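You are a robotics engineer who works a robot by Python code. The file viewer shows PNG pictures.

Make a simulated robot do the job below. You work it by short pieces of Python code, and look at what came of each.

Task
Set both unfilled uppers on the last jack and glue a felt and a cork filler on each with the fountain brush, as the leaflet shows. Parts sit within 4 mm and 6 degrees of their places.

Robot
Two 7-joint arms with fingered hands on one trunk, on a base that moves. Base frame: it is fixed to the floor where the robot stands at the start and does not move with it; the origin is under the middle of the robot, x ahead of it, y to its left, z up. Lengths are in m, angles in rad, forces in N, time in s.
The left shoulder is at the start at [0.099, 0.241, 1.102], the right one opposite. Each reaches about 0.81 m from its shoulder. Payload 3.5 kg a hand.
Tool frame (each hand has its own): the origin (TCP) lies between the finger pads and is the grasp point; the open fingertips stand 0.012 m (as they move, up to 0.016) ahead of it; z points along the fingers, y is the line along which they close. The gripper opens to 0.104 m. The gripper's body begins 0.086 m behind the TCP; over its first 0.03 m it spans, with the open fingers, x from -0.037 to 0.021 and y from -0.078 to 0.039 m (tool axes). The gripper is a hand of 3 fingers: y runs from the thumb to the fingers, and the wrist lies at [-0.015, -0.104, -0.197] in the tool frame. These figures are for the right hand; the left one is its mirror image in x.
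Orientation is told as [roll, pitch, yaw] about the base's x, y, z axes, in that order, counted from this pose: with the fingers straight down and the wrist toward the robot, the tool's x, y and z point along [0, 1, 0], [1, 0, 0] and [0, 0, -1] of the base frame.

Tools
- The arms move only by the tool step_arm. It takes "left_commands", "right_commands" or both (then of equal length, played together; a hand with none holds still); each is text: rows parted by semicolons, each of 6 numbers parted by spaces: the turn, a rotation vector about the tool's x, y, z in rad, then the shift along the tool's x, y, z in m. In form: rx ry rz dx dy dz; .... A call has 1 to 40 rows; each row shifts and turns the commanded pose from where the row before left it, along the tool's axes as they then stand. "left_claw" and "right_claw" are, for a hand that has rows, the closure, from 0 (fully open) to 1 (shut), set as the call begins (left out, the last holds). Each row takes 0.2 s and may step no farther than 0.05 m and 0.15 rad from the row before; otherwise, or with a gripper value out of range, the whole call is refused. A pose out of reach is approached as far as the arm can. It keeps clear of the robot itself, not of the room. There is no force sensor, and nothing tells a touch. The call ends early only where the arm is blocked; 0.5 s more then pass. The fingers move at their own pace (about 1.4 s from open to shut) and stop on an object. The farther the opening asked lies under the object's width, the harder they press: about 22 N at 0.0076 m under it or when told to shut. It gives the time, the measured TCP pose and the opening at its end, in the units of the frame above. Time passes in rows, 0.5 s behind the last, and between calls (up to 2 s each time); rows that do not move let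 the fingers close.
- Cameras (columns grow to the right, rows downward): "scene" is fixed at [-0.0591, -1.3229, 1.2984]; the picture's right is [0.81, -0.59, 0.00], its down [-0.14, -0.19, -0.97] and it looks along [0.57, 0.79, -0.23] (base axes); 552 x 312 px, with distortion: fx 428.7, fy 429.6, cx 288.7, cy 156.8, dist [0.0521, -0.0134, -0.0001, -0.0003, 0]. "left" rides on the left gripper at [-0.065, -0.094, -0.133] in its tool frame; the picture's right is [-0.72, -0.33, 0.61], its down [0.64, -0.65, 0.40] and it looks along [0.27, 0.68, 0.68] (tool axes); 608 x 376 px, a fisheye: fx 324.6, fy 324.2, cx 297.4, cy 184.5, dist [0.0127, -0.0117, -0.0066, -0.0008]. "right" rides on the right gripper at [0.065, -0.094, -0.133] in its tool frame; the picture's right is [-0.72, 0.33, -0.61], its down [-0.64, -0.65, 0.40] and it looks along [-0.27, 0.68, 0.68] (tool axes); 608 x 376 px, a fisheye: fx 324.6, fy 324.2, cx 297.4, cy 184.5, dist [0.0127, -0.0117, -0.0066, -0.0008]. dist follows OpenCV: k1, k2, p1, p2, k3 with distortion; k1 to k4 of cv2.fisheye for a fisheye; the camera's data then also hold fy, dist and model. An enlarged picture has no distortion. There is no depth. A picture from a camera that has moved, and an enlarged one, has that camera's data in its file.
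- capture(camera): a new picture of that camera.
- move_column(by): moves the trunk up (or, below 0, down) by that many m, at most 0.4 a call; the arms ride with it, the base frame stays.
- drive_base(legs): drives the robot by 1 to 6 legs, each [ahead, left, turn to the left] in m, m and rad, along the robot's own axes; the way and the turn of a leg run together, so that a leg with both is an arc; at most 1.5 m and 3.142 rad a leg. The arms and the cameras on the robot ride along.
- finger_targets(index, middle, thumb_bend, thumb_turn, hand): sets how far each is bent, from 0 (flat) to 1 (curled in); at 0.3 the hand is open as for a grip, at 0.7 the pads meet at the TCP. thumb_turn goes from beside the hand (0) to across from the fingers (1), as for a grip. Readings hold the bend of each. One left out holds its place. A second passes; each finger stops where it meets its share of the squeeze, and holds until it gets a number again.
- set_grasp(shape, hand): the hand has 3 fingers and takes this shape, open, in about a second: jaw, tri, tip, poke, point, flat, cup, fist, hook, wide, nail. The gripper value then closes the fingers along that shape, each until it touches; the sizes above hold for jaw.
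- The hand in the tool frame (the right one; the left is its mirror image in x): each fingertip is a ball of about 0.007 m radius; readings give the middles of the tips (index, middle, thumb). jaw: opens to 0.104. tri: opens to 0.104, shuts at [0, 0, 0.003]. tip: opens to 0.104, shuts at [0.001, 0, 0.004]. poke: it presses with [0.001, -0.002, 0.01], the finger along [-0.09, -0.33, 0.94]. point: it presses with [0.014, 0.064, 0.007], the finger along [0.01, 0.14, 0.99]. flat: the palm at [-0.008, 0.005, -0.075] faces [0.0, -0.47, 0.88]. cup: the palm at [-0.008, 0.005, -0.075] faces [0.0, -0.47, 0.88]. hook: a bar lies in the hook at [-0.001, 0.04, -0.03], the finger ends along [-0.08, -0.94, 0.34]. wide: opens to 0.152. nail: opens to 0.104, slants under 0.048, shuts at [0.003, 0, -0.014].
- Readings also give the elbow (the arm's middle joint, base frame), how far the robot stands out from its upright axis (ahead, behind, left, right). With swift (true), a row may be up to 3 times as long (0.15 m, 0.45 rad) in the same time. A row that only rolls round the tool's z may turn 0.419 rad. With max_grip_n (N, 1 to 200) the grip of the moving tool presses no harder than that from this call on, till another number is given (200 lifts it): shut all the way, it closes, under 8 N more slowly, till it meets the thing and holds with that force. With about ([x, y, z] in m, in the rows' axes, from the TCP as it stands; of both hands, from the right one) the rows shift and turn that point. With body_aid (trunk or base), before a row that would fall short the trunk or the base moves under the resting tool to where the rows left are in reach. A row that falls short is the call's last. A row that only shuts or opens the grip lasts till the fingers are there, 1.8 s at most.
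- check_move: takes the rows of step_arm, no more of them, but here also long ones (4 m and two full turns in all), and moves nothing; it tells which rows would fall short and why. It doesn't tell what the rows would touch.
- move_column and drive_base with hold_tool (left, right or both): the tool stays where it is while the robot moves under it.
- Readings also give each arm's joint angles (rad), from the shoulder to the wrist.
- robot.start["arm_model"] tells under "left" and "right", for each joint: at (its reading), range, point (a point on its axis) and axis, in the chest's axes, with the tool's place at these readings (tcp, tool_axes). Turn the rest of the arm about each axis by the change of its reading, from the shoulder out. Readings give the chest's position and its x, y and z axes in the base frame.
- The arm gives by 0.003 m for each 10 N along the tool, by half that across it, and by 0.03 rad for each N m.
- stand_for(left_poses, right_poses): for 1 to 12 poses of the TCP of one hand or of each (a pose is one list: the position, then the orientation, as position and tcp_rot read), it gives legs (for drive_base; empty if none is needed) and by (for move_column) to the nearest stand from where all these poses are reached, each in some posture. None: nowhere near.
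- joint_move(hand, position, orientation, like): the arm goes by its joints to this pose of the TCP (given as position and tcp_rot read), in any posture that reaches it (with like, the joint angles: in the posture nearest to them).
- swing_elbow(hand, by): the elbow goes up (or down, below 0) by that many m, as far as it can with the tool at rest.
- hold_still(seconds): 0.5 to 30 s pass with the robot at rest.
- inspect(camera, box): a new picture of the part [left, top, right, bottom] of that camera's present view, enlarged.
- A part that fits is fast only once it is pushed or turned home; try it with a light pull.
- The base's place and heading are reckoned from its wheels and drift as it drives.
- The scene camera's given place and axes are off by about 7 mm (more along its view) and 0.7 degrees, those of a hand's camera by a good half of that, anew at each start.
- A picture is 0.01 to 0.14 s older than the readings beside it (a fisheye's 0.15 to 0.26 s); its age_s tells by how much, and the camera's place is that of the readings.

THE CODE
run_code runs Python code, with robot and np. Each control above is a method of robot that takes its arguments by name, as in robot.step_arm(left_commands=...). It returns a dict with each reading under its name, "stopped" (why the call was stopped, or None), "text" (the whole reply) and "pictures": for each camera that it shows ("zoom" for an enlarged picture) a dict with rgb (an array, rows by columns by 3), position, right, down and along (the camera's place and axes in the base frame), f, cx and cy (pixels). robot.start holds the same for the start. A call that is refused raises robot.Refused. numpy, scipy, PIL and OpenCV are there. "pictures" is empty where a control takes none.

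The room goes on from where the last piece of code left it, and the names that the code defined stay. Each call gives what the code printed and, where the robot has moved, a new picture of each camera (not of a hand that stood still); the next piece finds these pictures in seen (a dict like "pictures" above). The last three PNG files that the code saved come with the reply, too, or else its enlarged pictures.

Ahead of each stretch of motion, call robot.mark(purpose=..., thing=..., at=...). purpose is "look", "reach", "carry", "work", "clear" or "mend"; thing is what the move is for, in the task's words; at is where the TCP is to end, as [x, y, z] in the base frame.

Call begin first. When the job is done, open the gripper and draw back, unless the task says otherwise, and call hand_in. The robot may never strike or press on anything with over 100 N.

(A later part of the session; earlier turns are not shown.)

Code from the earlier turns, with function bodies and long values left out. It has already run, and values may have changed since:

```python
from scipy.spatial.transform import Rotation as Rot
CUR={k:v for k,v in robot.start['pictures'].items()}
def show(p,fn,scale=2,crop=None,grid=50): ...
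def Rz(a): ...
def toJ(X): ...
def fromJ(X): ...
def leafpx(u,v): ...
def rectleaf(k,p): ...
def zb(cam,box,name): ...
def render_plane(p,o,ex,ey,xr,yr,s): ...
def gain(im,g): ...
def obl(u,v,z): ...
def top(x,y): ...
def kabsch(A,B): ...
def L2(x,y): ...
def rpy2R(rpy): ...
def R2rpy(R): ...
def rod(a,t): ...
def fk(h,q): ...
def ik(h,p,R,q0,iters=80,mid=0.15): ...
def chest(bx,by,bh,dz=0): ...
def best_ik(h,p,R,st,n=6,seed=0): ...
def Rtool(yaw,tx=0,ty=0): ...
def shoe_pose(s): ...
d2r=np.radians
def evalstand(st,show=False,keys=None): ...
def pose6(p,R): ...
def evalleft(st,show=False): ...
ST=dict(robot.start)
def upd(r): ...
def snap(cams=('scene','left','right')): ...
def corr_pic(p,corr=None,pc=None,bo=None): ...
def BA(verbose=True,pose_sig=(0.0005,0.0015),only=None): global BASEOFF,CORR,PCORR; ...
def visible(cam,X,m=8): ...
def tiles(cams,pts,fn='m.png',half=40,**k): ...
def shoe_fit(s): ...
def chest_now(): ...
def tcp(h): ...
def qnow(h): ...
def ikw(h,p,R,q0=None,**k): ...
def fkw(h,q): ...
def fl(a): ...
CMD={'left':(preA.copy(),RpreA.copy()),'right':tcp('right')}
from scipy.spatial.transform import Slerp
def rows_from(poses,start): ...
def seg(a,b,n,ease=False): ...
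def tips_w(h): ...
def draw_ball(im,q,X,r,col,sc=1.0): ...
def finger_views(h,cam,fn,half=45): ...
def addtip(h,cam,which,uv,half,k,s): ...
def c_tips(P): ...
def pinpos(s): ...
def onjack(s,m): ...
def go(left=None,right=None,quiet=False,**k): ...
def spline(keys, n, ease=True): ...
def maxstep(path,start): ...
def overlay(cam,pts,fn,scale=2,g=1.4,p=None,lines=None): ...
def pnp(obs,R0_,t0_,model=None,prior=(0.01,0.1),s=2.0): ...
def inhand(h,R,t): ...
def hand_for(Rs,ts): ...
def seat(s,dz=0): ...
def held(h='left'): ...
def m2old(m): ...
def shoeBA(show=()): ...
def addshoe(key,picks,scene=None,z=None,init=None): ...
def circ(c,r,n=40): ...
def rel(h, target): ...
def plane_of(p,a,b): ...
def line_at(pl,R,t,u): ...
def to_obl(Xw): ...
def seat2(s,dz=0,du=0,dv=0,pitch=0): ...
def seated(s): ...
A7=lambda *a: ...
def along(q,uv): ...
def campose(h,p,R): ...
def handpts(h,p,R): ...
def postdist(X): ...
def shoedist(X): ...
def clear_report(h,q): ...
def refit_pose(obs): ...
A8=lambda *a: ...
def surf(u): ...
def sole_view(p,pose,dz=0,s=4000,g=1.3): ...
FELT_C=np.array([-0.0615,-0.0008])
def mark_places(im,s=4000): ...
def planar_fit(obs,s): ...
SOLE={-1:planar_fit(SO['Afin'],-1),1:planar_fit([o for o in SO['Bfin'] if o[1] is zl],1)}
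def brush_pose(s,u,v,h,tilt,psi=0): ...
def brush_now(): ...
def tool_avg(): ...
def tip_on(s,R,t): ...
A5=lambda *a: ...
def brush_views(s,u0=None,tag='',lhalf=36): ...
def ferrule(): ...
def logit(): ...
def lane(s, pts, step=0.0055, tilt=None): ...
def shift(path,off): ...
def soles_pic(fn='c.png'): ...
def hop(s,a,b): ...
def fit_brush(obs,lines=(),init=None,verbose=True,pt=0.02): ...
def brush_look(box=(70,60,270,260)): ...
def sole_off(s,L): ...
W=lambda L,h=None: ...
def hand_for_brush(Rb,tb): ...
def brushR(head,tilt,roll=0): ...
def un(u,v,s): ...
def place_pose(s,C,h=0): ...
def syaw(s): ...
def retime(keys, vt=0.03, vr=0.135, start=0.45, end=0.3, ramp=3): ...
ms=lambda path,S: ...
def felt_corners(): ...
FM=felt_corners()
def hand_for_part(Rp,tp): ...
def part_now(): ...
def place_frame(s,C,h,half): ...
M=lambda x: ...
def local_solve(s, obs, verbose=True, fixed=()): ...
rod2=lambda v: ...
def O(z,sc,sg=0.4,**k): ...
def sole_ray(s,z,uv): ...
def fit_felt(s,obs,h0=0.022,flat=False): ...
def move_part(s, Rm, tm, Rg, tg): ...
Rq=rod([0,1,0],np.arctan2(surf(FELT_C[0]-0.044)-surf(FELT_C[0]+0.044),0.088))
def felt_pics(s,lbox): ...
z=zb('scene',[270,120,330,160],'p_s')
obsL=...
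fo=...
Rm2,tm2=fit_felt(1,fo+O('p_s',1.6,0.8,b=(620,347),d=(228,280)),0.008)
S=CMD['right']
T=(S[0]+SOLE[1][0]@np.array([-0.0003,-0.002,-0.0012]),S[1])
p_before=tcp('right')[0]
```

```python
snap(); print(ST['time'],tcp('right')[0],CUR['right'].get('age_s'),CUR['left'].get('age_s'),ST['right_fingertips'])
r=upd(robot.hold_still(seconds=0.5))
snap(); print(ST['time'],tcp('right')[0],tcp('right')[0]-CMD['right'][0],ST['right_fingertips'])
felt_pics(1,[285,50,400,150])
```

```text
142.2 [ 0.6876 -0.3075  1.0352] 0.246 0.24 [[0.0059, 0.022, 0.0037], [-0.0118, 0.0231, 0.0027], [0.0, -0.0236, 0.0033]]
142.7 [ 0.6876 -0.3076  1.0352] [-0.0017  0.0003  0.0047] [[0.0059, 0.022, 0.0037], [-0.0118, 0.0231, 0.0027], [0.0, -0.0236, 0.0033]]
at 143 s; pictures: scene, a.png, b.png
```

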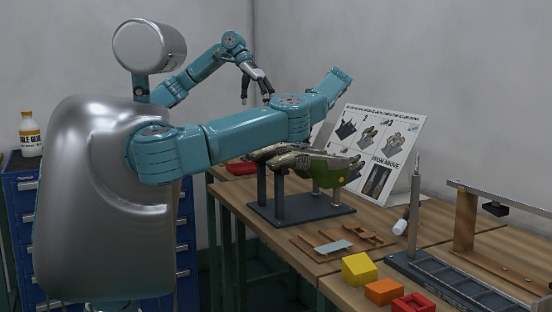

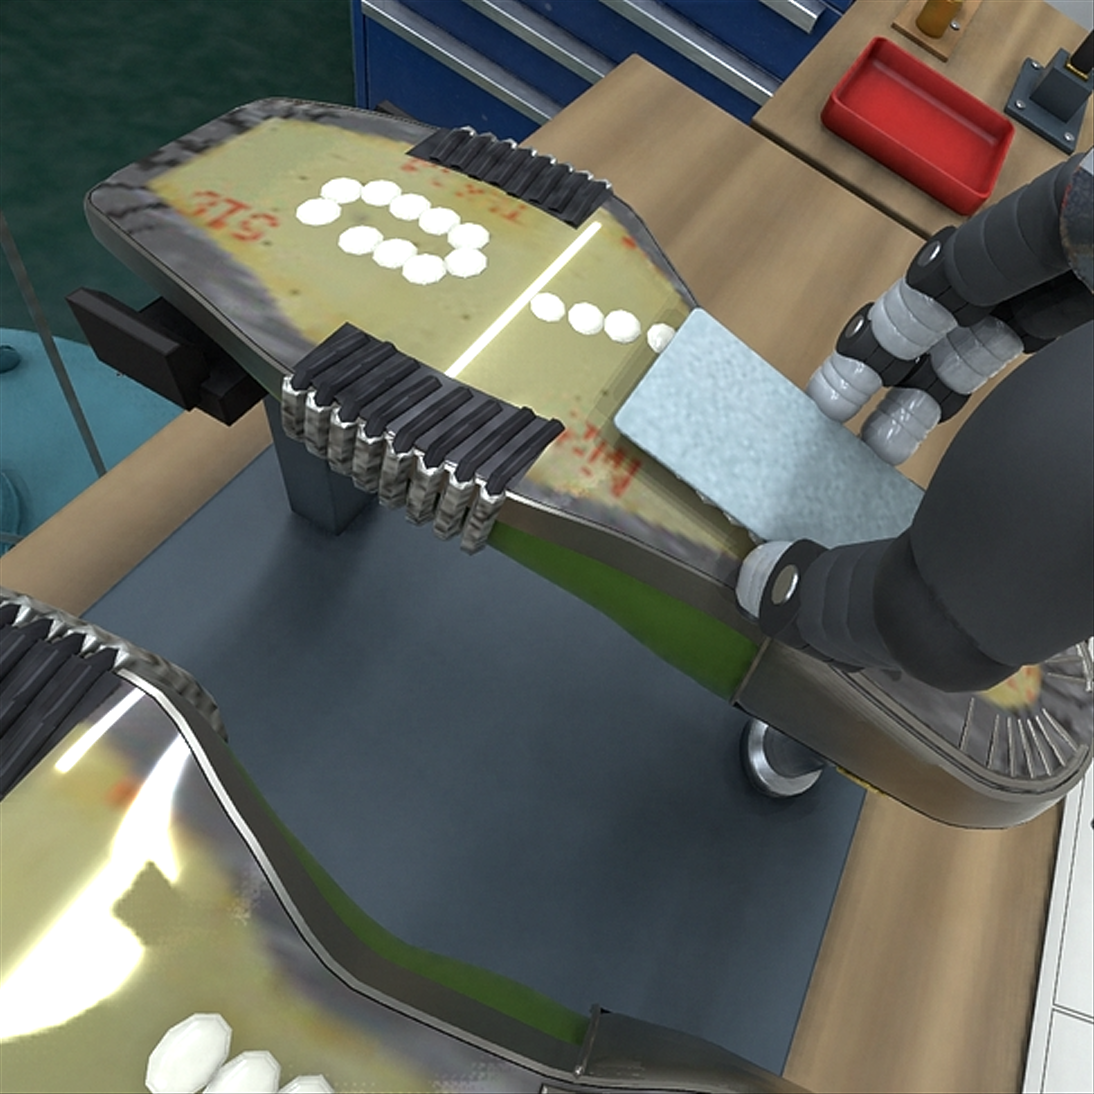

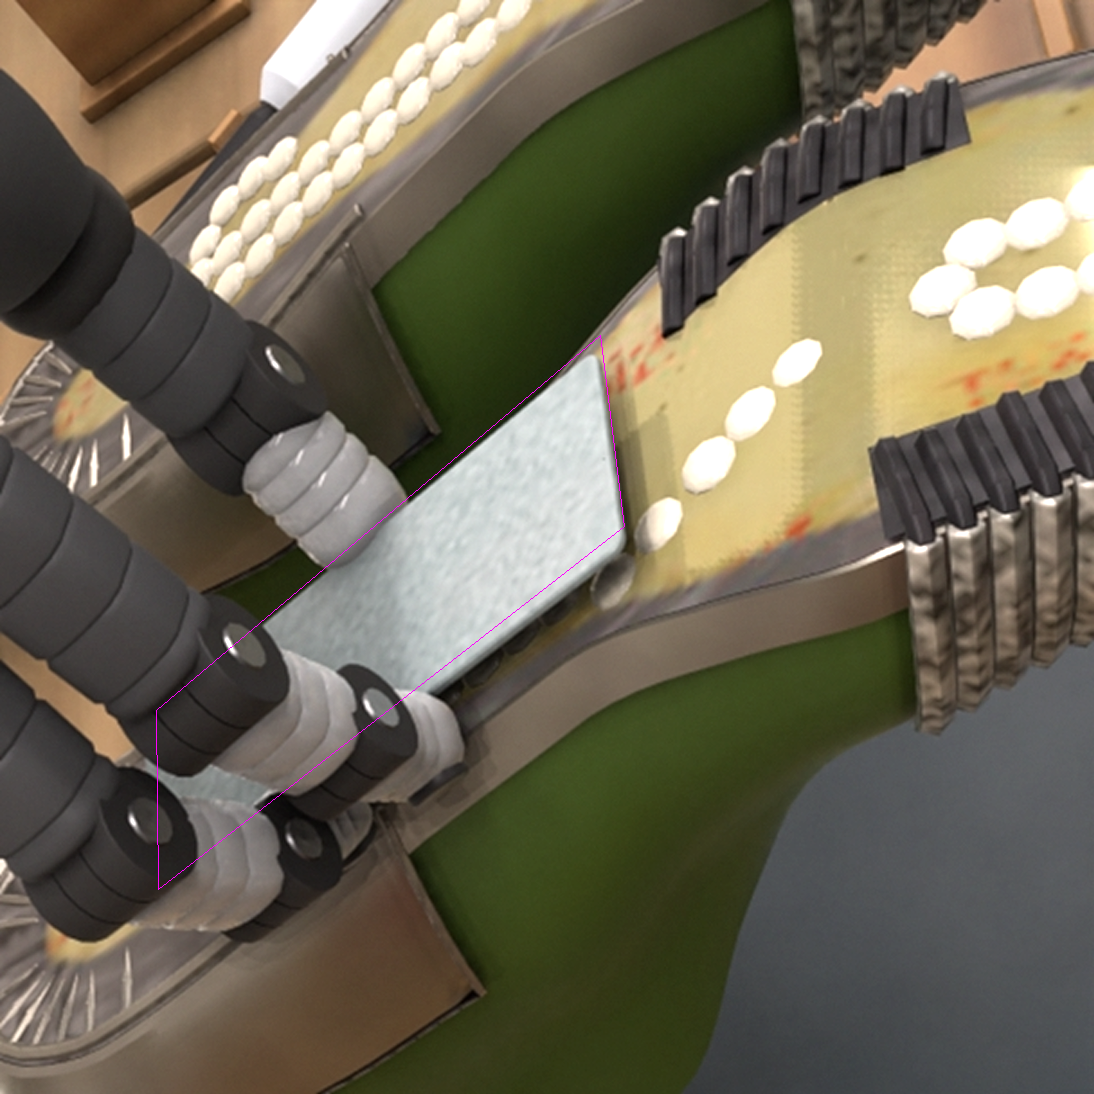

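```python
S=CMD['right']; T=(S[0]+np.array([0,0,0.0022]),S[1])
go(right=[T,T,T,T])
snap()
print(ST['right_fingertips'])
felt_pics(1,[285,50,400,150])
```

```text
right t 143.6 at [ 0.6904 -0.3071  1.0342] err mm [1.1 0.8 1.5] rot deg [ 0.2  -0.04 -0.06] open 0.0307 q [1.93, -0.012, -1.342, 0.66, 2.117, -1.555, -0.749] elbow [0.4938, -0.5321, 1.1545]
[[0.0059, 0.022, 0.0037], [-0.0118, 0.0231, 0.0027], [0.0, -0.0236, 0.0033]]
at 144 s; pictures: scene, a.png, b.png
```

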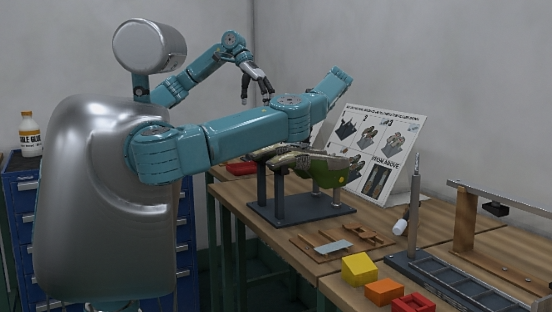

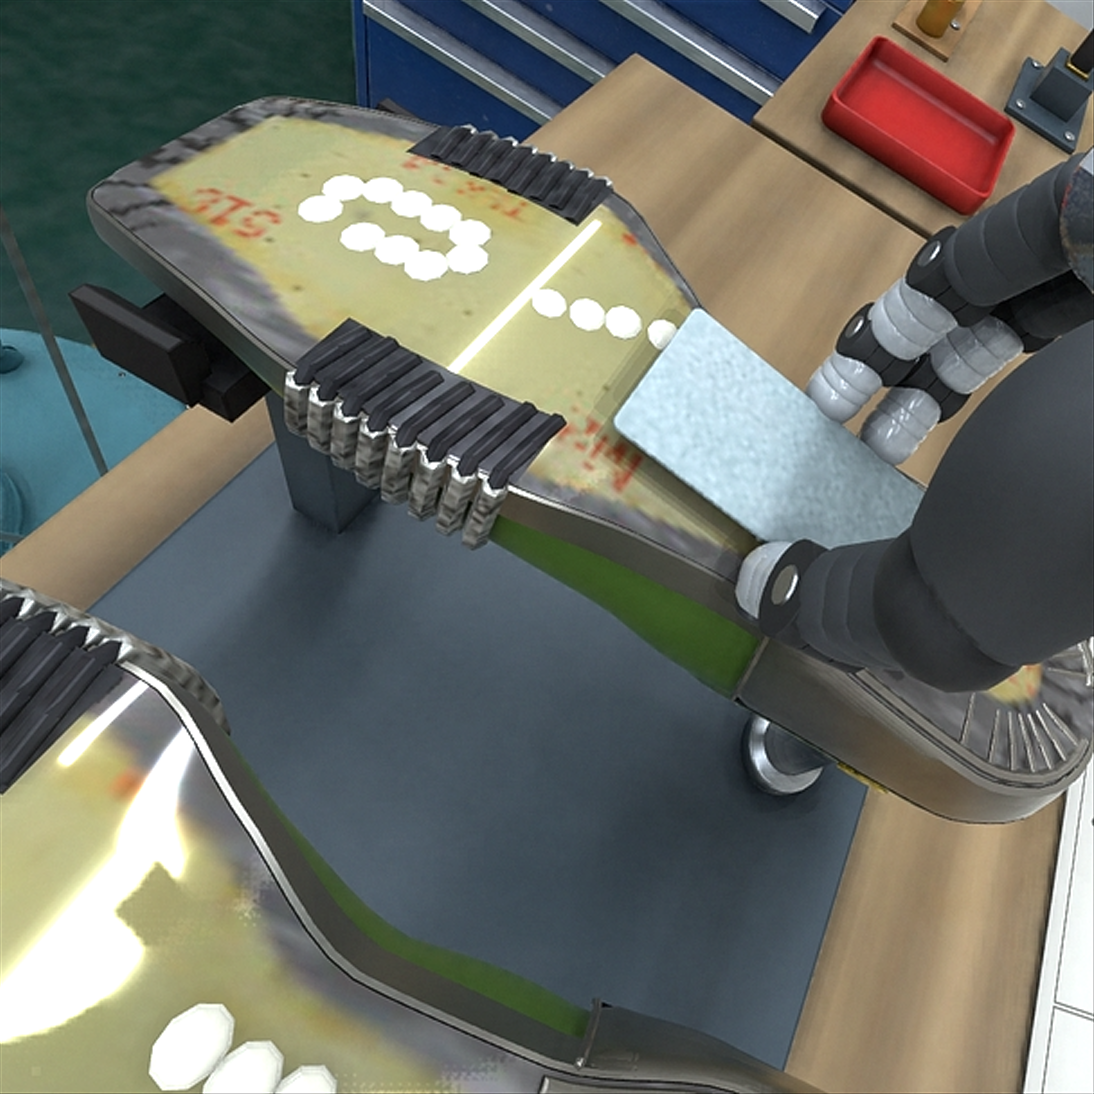

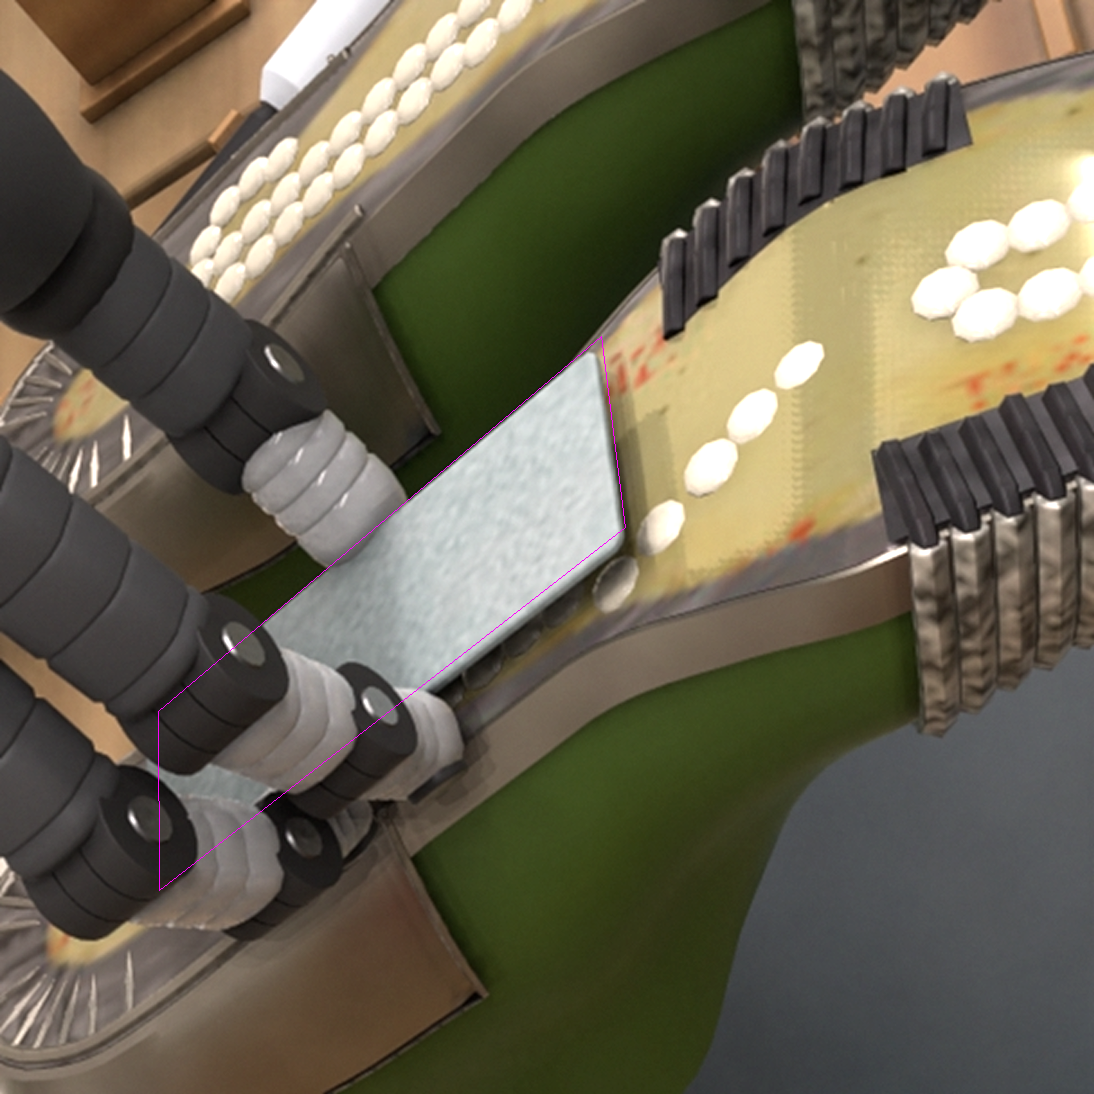

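```python
obsL=O('p_r',1.8,d=(698,306),c=(611,422),pR1i=(974,694),pR1o=(963,745),sRb=(566,419),sRf=(350,318),sLb=(580,224),sLf=(409,153),A=(549,303),B=(588,314),C=(624,321))
obsL+=O('p_l2',1.8,c=(593,348),d=(621,539),sRb=(666,338),sRf=(972,144),sLb=(871,451),A=(799,364),B=(752,415),C=(710,467),pL1i=(131,951),pL1o=(129,1010))
X=local_solve(1,obsL,verbose=False)
fo=O('p_r',1.8,d=(698,306),c=(611,422),da=(924,490),cb=(763,542))+O('p_l2',1.8,c=(593,348),d=(621,539),da=(436,689),cb=(263,624))
Rm,tm=fit_felt(1,fo,0.008)
```

```text
felt du,dv [0.7 0.5] h 9.2 roll,pitch,yaw [-0.5 -0.8  0.3] sd [0.2 0.2 0.2] [0.7 0.4 0.4] res [ 0.1 -0.4 -0.3  0.5  0.4  0.2 -1.   1.7 -0.3 -0.2  0.1 -0.4 -0.1 -0.1 -1.4  0.4 -0.1 -0.1]
at 144 s; pictures: none, as the robot has not moved
```

```python
S=CMD['right']
go(right=[S],right_claw=0.56)
UP=(S[0]-S[1][:,2]*0.014,S[1])
go(right=seg(S,UP,2)+[UP,UP])
snap()
print(ST['right_fingertips'])
def felt_pics(s,lbox,h=0.002):
    Rq,tq=place_frame(s,FELT_C,h,0.044); L=[np.array([Rq@FM[k]+tq for k in 'abcda'])]
    z=zb('right',[60,110,390,376],'p_r'); show(gain(z['rgb'],1.4),'a.png',1.8)
    z=zb('left',lbox,'p_l2'); overlay('left',{},'b.png',scale=1.8,p=z,lines=L)
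felt_pics(1,[285,50,400,150])
z=zb('scene',[270,120,330,160],'p_s'); show(gain(z['rgb'],1.4),'c.png',1.6)
```

```text
right t 145.1 at [ 0.6891 -0.3087  1.0321] err mm [-0.2 -0.8 -0.6] rot deg [-0.    0.21 -0.06] open 0.0456 q [1.929, -0.01, -1.344, 0.66, 2.115, -1.555, -0.749] elbow [0.4969, -0.536, 1.1559]
right t 146.1 at [ 0.691  -0.3095  1.045 ] err mm [-1.7 -1.2 -1.3] rot deg [-0.    0.21 -0.06] open 0.0455 q [1.955, -0.047, -1.332, 0.578, 2.117, -1.597, -0.773] elbow [0.4924, -0.524, 1.1659]
[[0.0059, 0.0306, 0.0044], [-0.0106, 0.0297, 0.003], [0.0003, -0.0313, 0.0028]]
at 146 s; pictures: scene, right, a.png, b.png, c.png
```

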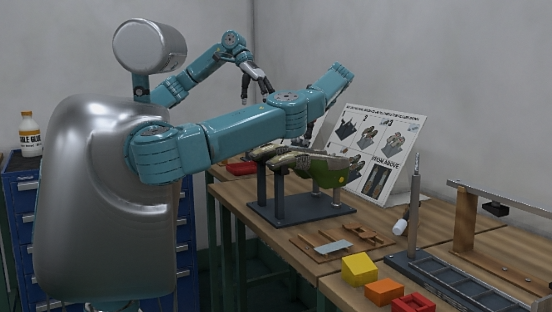

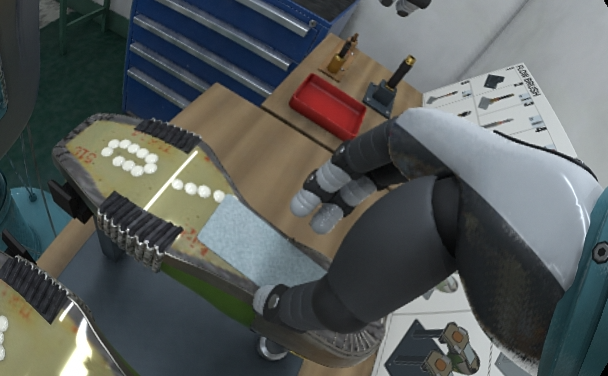

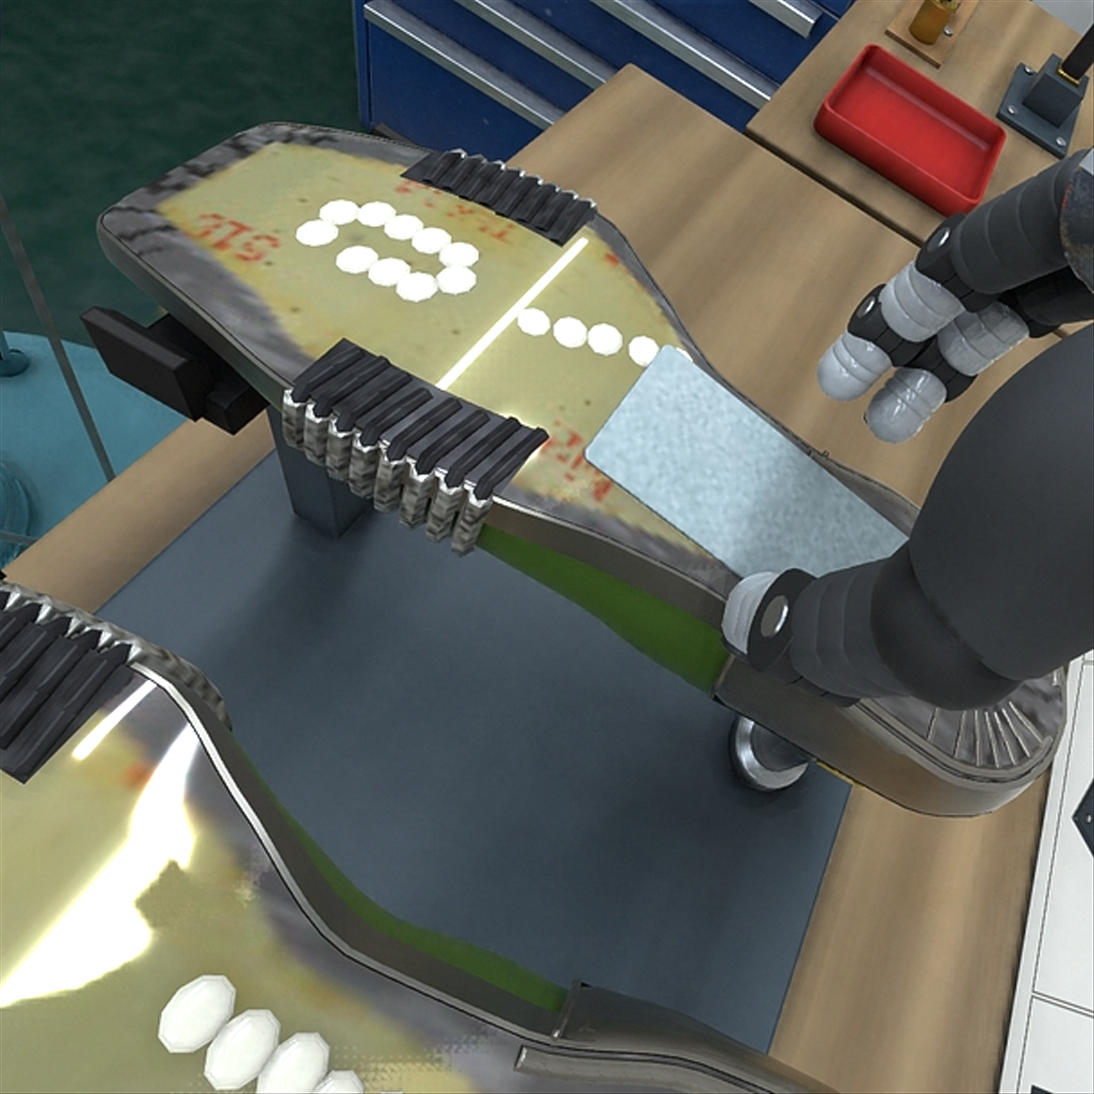

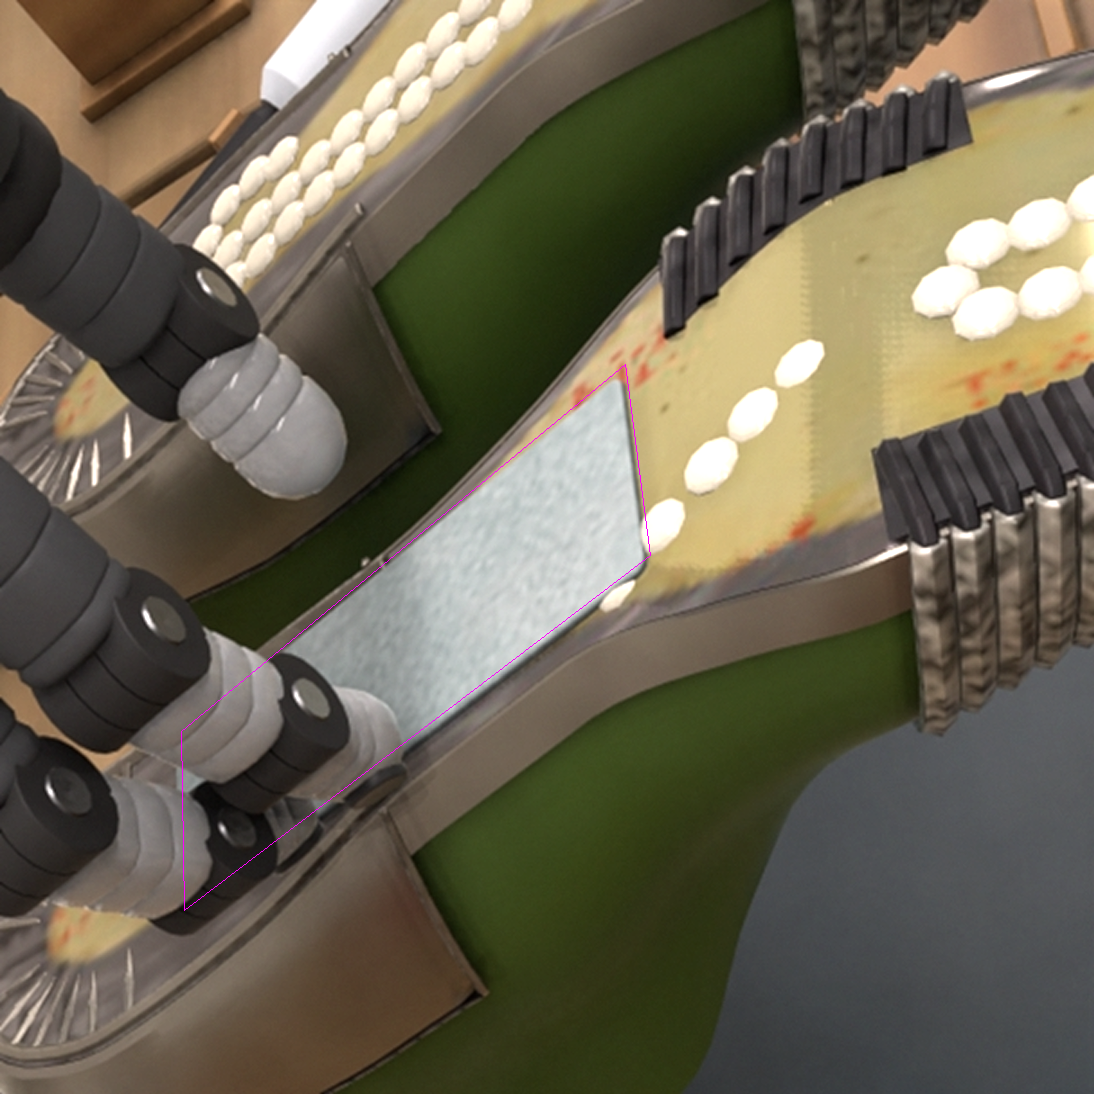

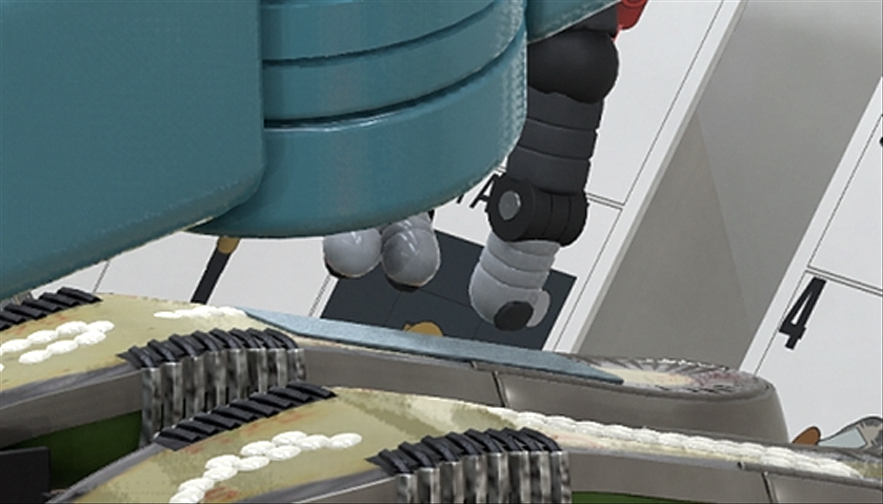

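```python
PR=(S[0]+S[1][:,2]*0.005,S[1])
robot.mark(purpose='work',thing='felt filler',at=[round(float(x),4) for x in PR[0]])
n_=S[1][:,2]
path=[(S[0]+n_*d,S[1]) for d in (-0.0135,-0.012,-0.009,-0.005,-0.002,0.0005,0.003,0.005)]+[PR]*6
go(right=path,right_claw=1.0,max_grip_n=20)
snap()
print(ST['right_fingertips'],S[1].T@(tcp('right')[0]-PR[0])*1000)
felt_pics(1,[285,50,400,150])
z=zb('scene',[270,120,330,160],'p_s'); show(gain(z['rgb'],1.4),'c.png',1.6)
```

```text
right t 150.3 at [ 0.6885 -0.3076  1.0359] err mm [0.4 0.2 8. ] rot deg [ 0.52 -0.2  -0.4 ] open 0.0003 q [1.948, 0.003, -1.393, 0.682, 2.169, -1.527, -0.747] elbow [0.4933, -0.5377, 1.1581]
[[0.007, 0.0007, 0.0032], [-0.0113, 0.0032, 0.0025], [-0.0021, -0.0026, 0.0013]] [ 1.5746  0.2457 -7.8972]
at 150 s; pictures: scene, right, a.png, b.png, c.png
```

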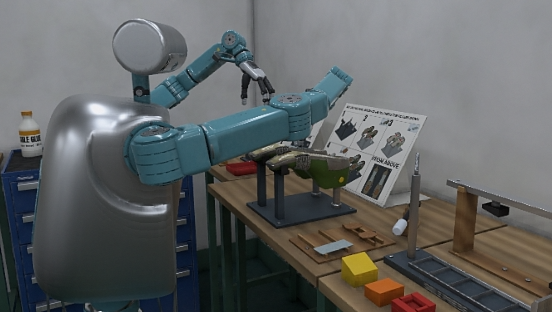

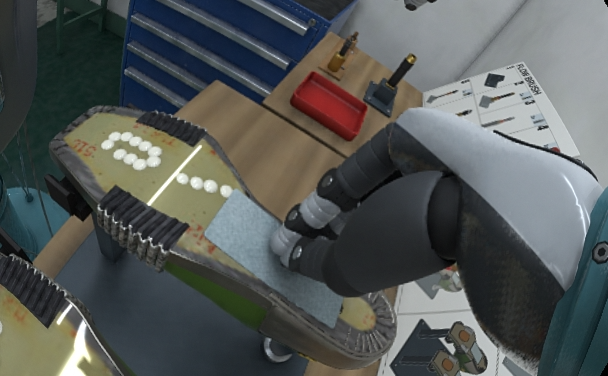

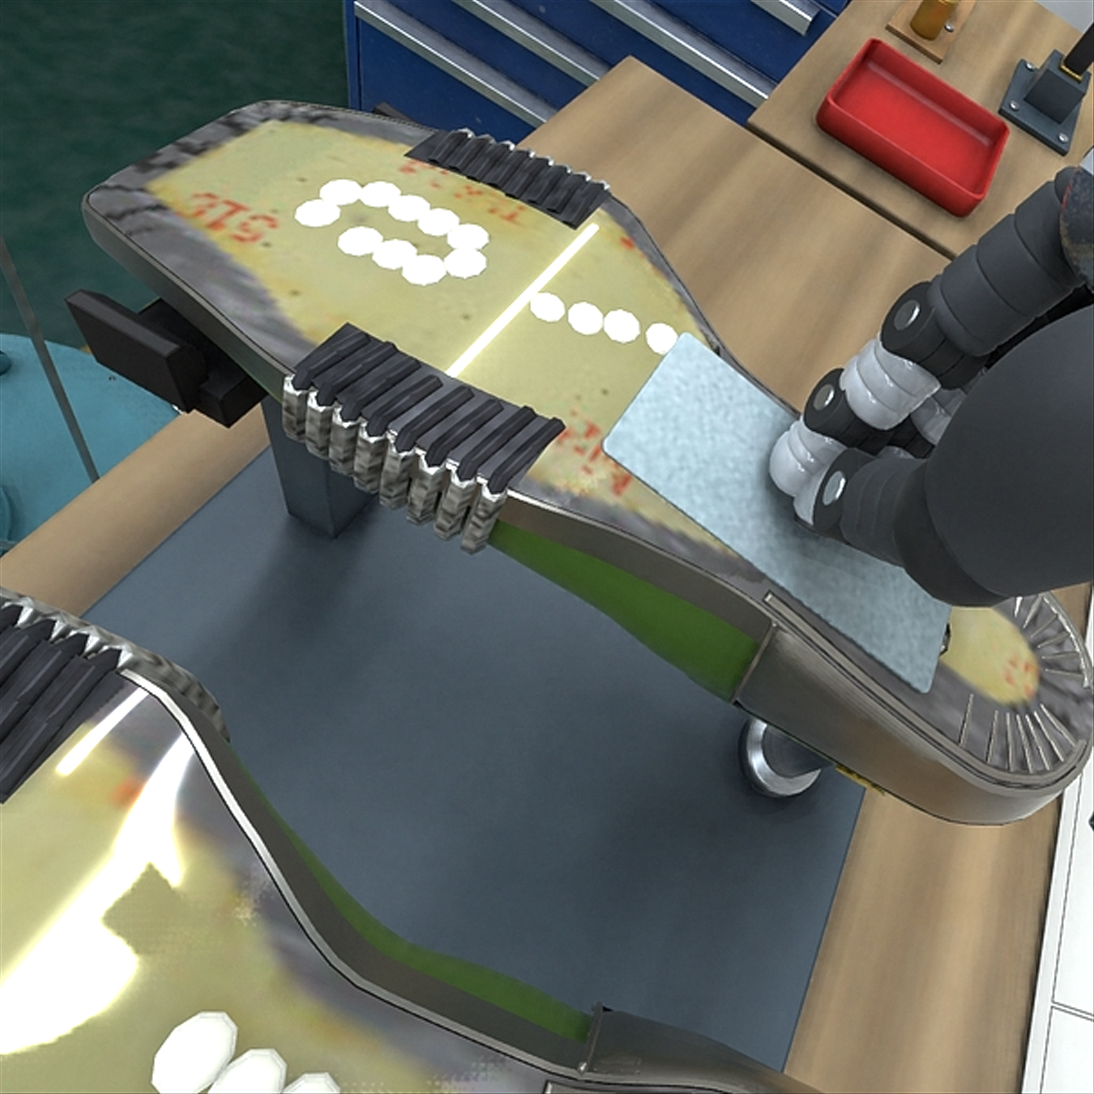

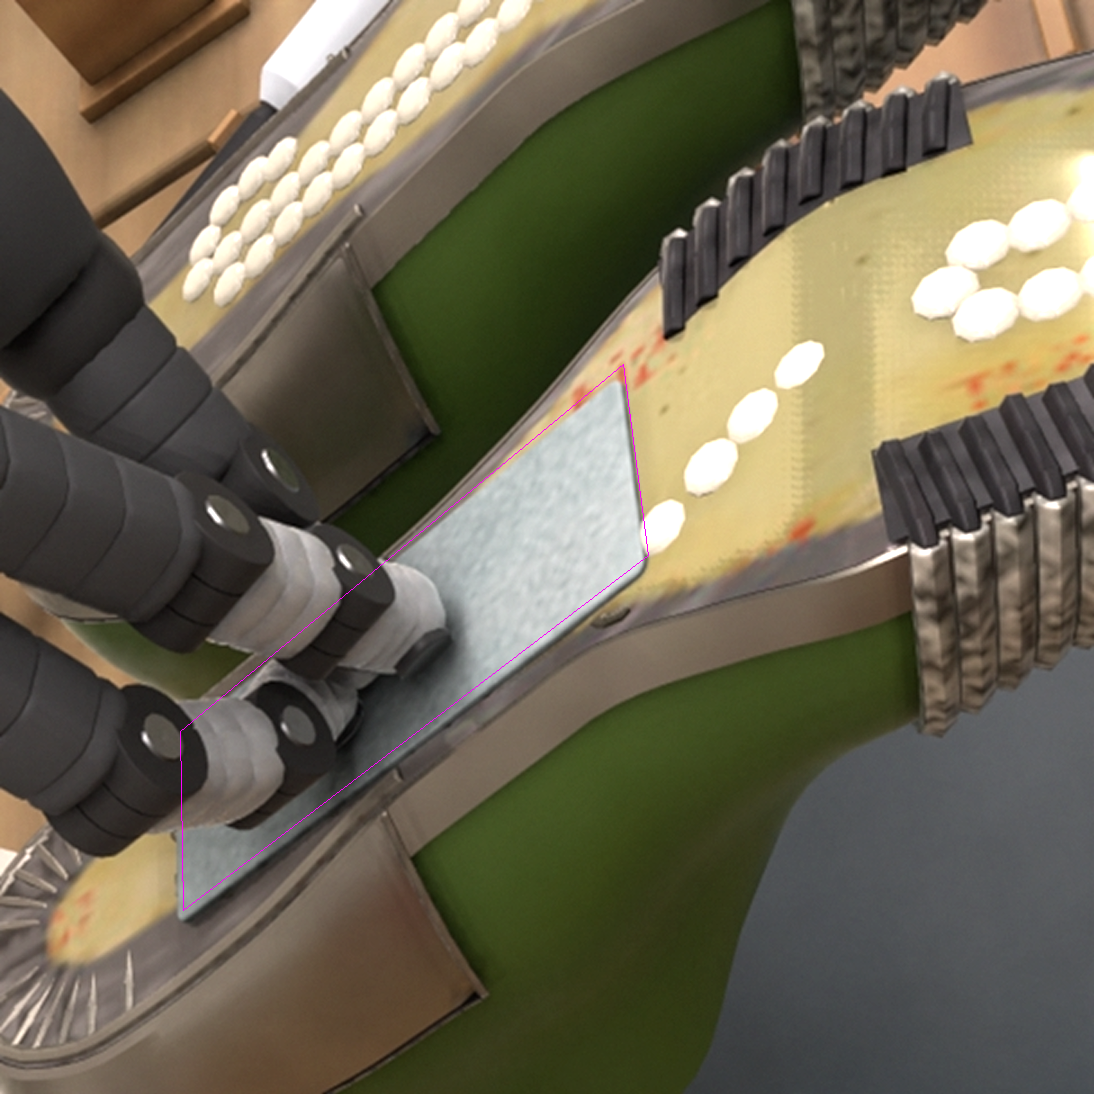

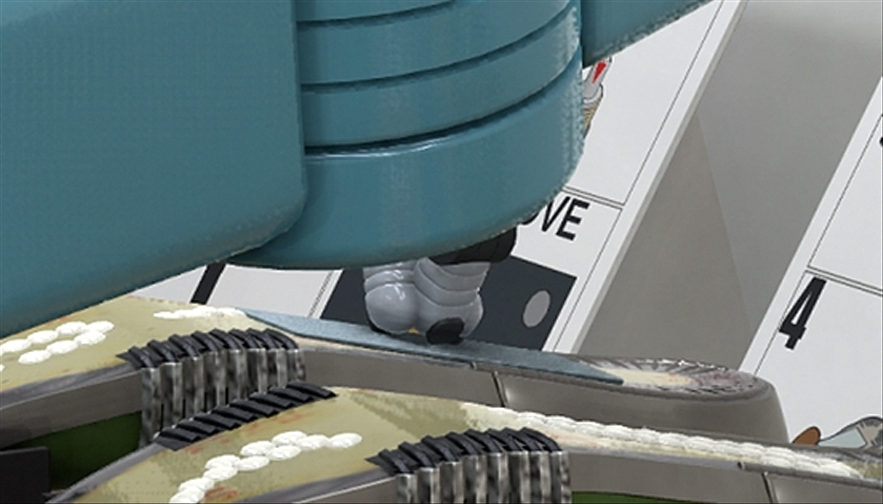

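```python
obsL=O('p_r',1.8,d=(684,331),c=(601,447),pR1i=(972,694),pR1o=(962,745),sRb=(565,424),sRf=(348,322),sLb=(577,228),sLf=(404,155),A=(547,307),B=(586,319),C=(623,326))
obsL+=O('p_l2',1.8,c=(619,372),d=(645,565),sRb=(666,338),sRf=(972,144),sLb=(871,451),A=(799,364),B=(752,415),C=(710,467),pL1i=(131,951),pL1o=(129,1010))
X=local_solve(1,obsL,verbose=False)
fo=O('p_r',1.8,d=(684,331),c=(601,447),b=(928,695))+O('p_l2',1.8,c=(619,372),d=(645,565),a=(180,918))
Rm,tm=fit_felt(1,fo,0.002)
S=CMD['right']
G2=(np.array([0.5382,-0.6412,0.8718]),Rtool(d2r(87.4)))
PG2=(G2[0]+[0,0,0.03],G2[1])
sl=Slerp([0,1],Rot.from_matrix([S[1],G2[1]])); M=lambda x:sl(x).as_matrix()
keys=[S,(S[0]-S[1][:,2]*0.025,S[1]),(np.array([0.655,-0.40,1.085]),M(0.2)),(np.array([0.585,-0.535,1.07]),M(0.6)),(np.array([0.548,-0.615,0.985]),M(0.92)),(G2[0]+[0,0,0.045],G2[1]),PG2]
path=retime(keys,vt=0.036,start=0.3,end=0.2)+[PG2,PG2]
print(len(path),ms(path,S)); print(robot.check_move(right_commands=rows_from(path,S))['text'])
q=qnow('right')
for p,R in path[::2]:
    q,err,mg,P=ikw('right',p,R,q); print(np.round(q,2),round(mg,2),clear_report('right',q))
```

```text
felt du,dv [ 0.8 -1.3] h 2.1 roll,pitch,yaw [-0.7 -0.3 -0.2] sd [0.2 0.2 0.3] [0.8 0.3 0.3] res [-0.5  0.   0.1  0.5 -0.4 -0.3  0.   0.4  0.2 -0.1  0.2 -0.3 -0.1 -0.   0.  -0.1 -0.3  0.2 -0.1 -0. ]
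19 (np.float64(0.03585797962390107), np.float64(0.028441058186461626))
every row is in reach
right fingertips at the last pose, as now bent (base frame): [[0.53, -0.64, 0.898], [0.548, -0.639, 0.899], [0.539, -0.644, 0.9]]
[ 1.88 -0.06 -1.13  0.6   1.9  -1.64 -0.74] 0.34 tcp [ 0.691 -0.308  1.038] elbow [ 0.49 -0.52  1.15] post 0.234 shoes 0.008
[ 1.94  0.01 -1.12  0.65  1.94 -1.69 -0.72] 0.32 tcp [ 0.685 -0.331  1.071] elbow [ 0.49 -0.54  1.16] post 0.223 shoes 0.017
[ 1.93  0.29 -1.16  1.02  2.04 -1.67 -0.63] 0.33 tcp [ 0.657 -0.395  1.085] elbow [ 0.48 -0.62  1.16] post 0.166 shoes 0.031
[ 1.91  0.54 -1.17  1.28  2.11 -1.66 -0.64] 0.35 tcp [ 0.625 -0.459  1.082] elbow [ 0.44 -0.69  1.15] post 0.138 shoes 0.029
[ 1.89  0.77 -1.18  1.48  2.16 -1.65 -0.7 ] 0.35 tcp [ 0.591 -0.522  1.073] elbow [ 0.4  -0.74  1.14] post 0.126 shoes 0.021
[ 1.82  0.98 -1.18  1.62  2.17 -1.63 -0.84] 0.38 tcp [ 0.565 -0.578  1.039] elbow [ 0.35 -0.78  1.12] post 0.107 shoes 0.058
[ 1.65  1.14 -1.15  1.71  2.13 -1.56 -1.  ] 0.45 tcp [ 0.547 -0.617  0.982] elbow [ 0.31 -0.81  1.1 ] post 0.062 shoes 0.093
[ 1.46  1.22 -1.1   1.74  2.08 -1.48 -1.15] 0.52 tcp [ 0.538 -0.641  0.926] elbow [ 0.28 -0.81  1.08] post 0.036 shoes 0.118
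[ 1.36  1.22 -1.06  1.74  2.04 -1.45 -1.18] 0.56 tcp [ 0.538 -0.641  0.902] elbow [ 0.28 -0.81  1.07] post 0.033 shoes 0.119
[ 1.35  1.21 -1.03  1.74  2.04 -1.46 -1.18] 0.55 tcp [ 0.538 -0.641  0.902] elbow [ 0.28 -0.81  1.06] post 0.033 shoes 0.119
at 150 s; pictures: scene
```

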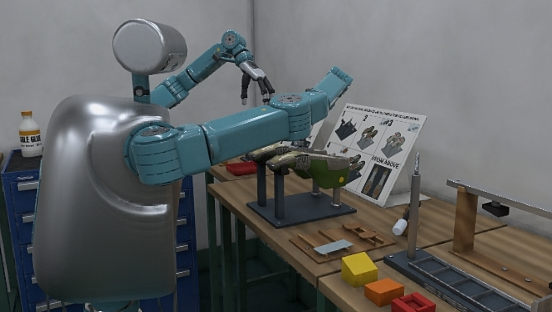

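```python
G2=(np.array([0.5382,-0.6412,0.8728]),Rtool(d2r(87.4)))
keys=[S,(S[0]-S[1][:,2]*0.025,S[1]),(np.array([0.655,-0.40,1.085]),M(0.2)),(np.array([0.585,-0.535,1.072]),M(0.6)),(np.array([0.546,-0.618,0.985]),M(0.92)),(G2[0]+[0,0,0.045],G2[1]),(G2[0]+[0,0,0.02],G2[1]),G2]
path=retime(keys,vt=0.036,start=0.3,end=0.12,ramp=4)+[G2]
print(len(path),ms(path,S),[round(float((p[0]-S[0])@-S[1][:,2]),4) for p in path[:3]])
robot.mark(purpose='reach',thing='felt filler',at=[round(float(x),4) for x in G2[0]])
go(right=path[:2],quiet=True)
go(right=path[2:],right_claw=0.5)
snap()
print(tips_w('right'))
z=zb('right',[170,160,390,376],'g_r'); show(gain(z['rgb'],1.4),'a.png',1.6)
z=zb('scene',[295,220,365,265],'g_s'); show(gain(z['rgb'],1.4),'b.png',1.8)
soles_pic()
```

```text
20 (np.float64(0.0354716726795012), np.float64(0.0269793792505747)) [0.0106, 0.0273, 0.0397]
right t 154.8 at [ 0.5377 -0.6423  0.873 ] err mm [-0.5 -1.1  0.2] rot deg [ 0.07  0.23 -0.2 ] open 0.0504 q [1.524, 1.241, -1.365, 1.735, 2.089, -1.312, -1.257] elbow [0.2787, -0.8132, 1.0814]
[[ 0.5331 -0.6094  0.8691]
 [ 0.5507 -0.6099  0.8687]
 [ 0.536  -0.6763  0.8698]]
at 155 s; pictures: scene, right, a.png, b.png, c.png
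```

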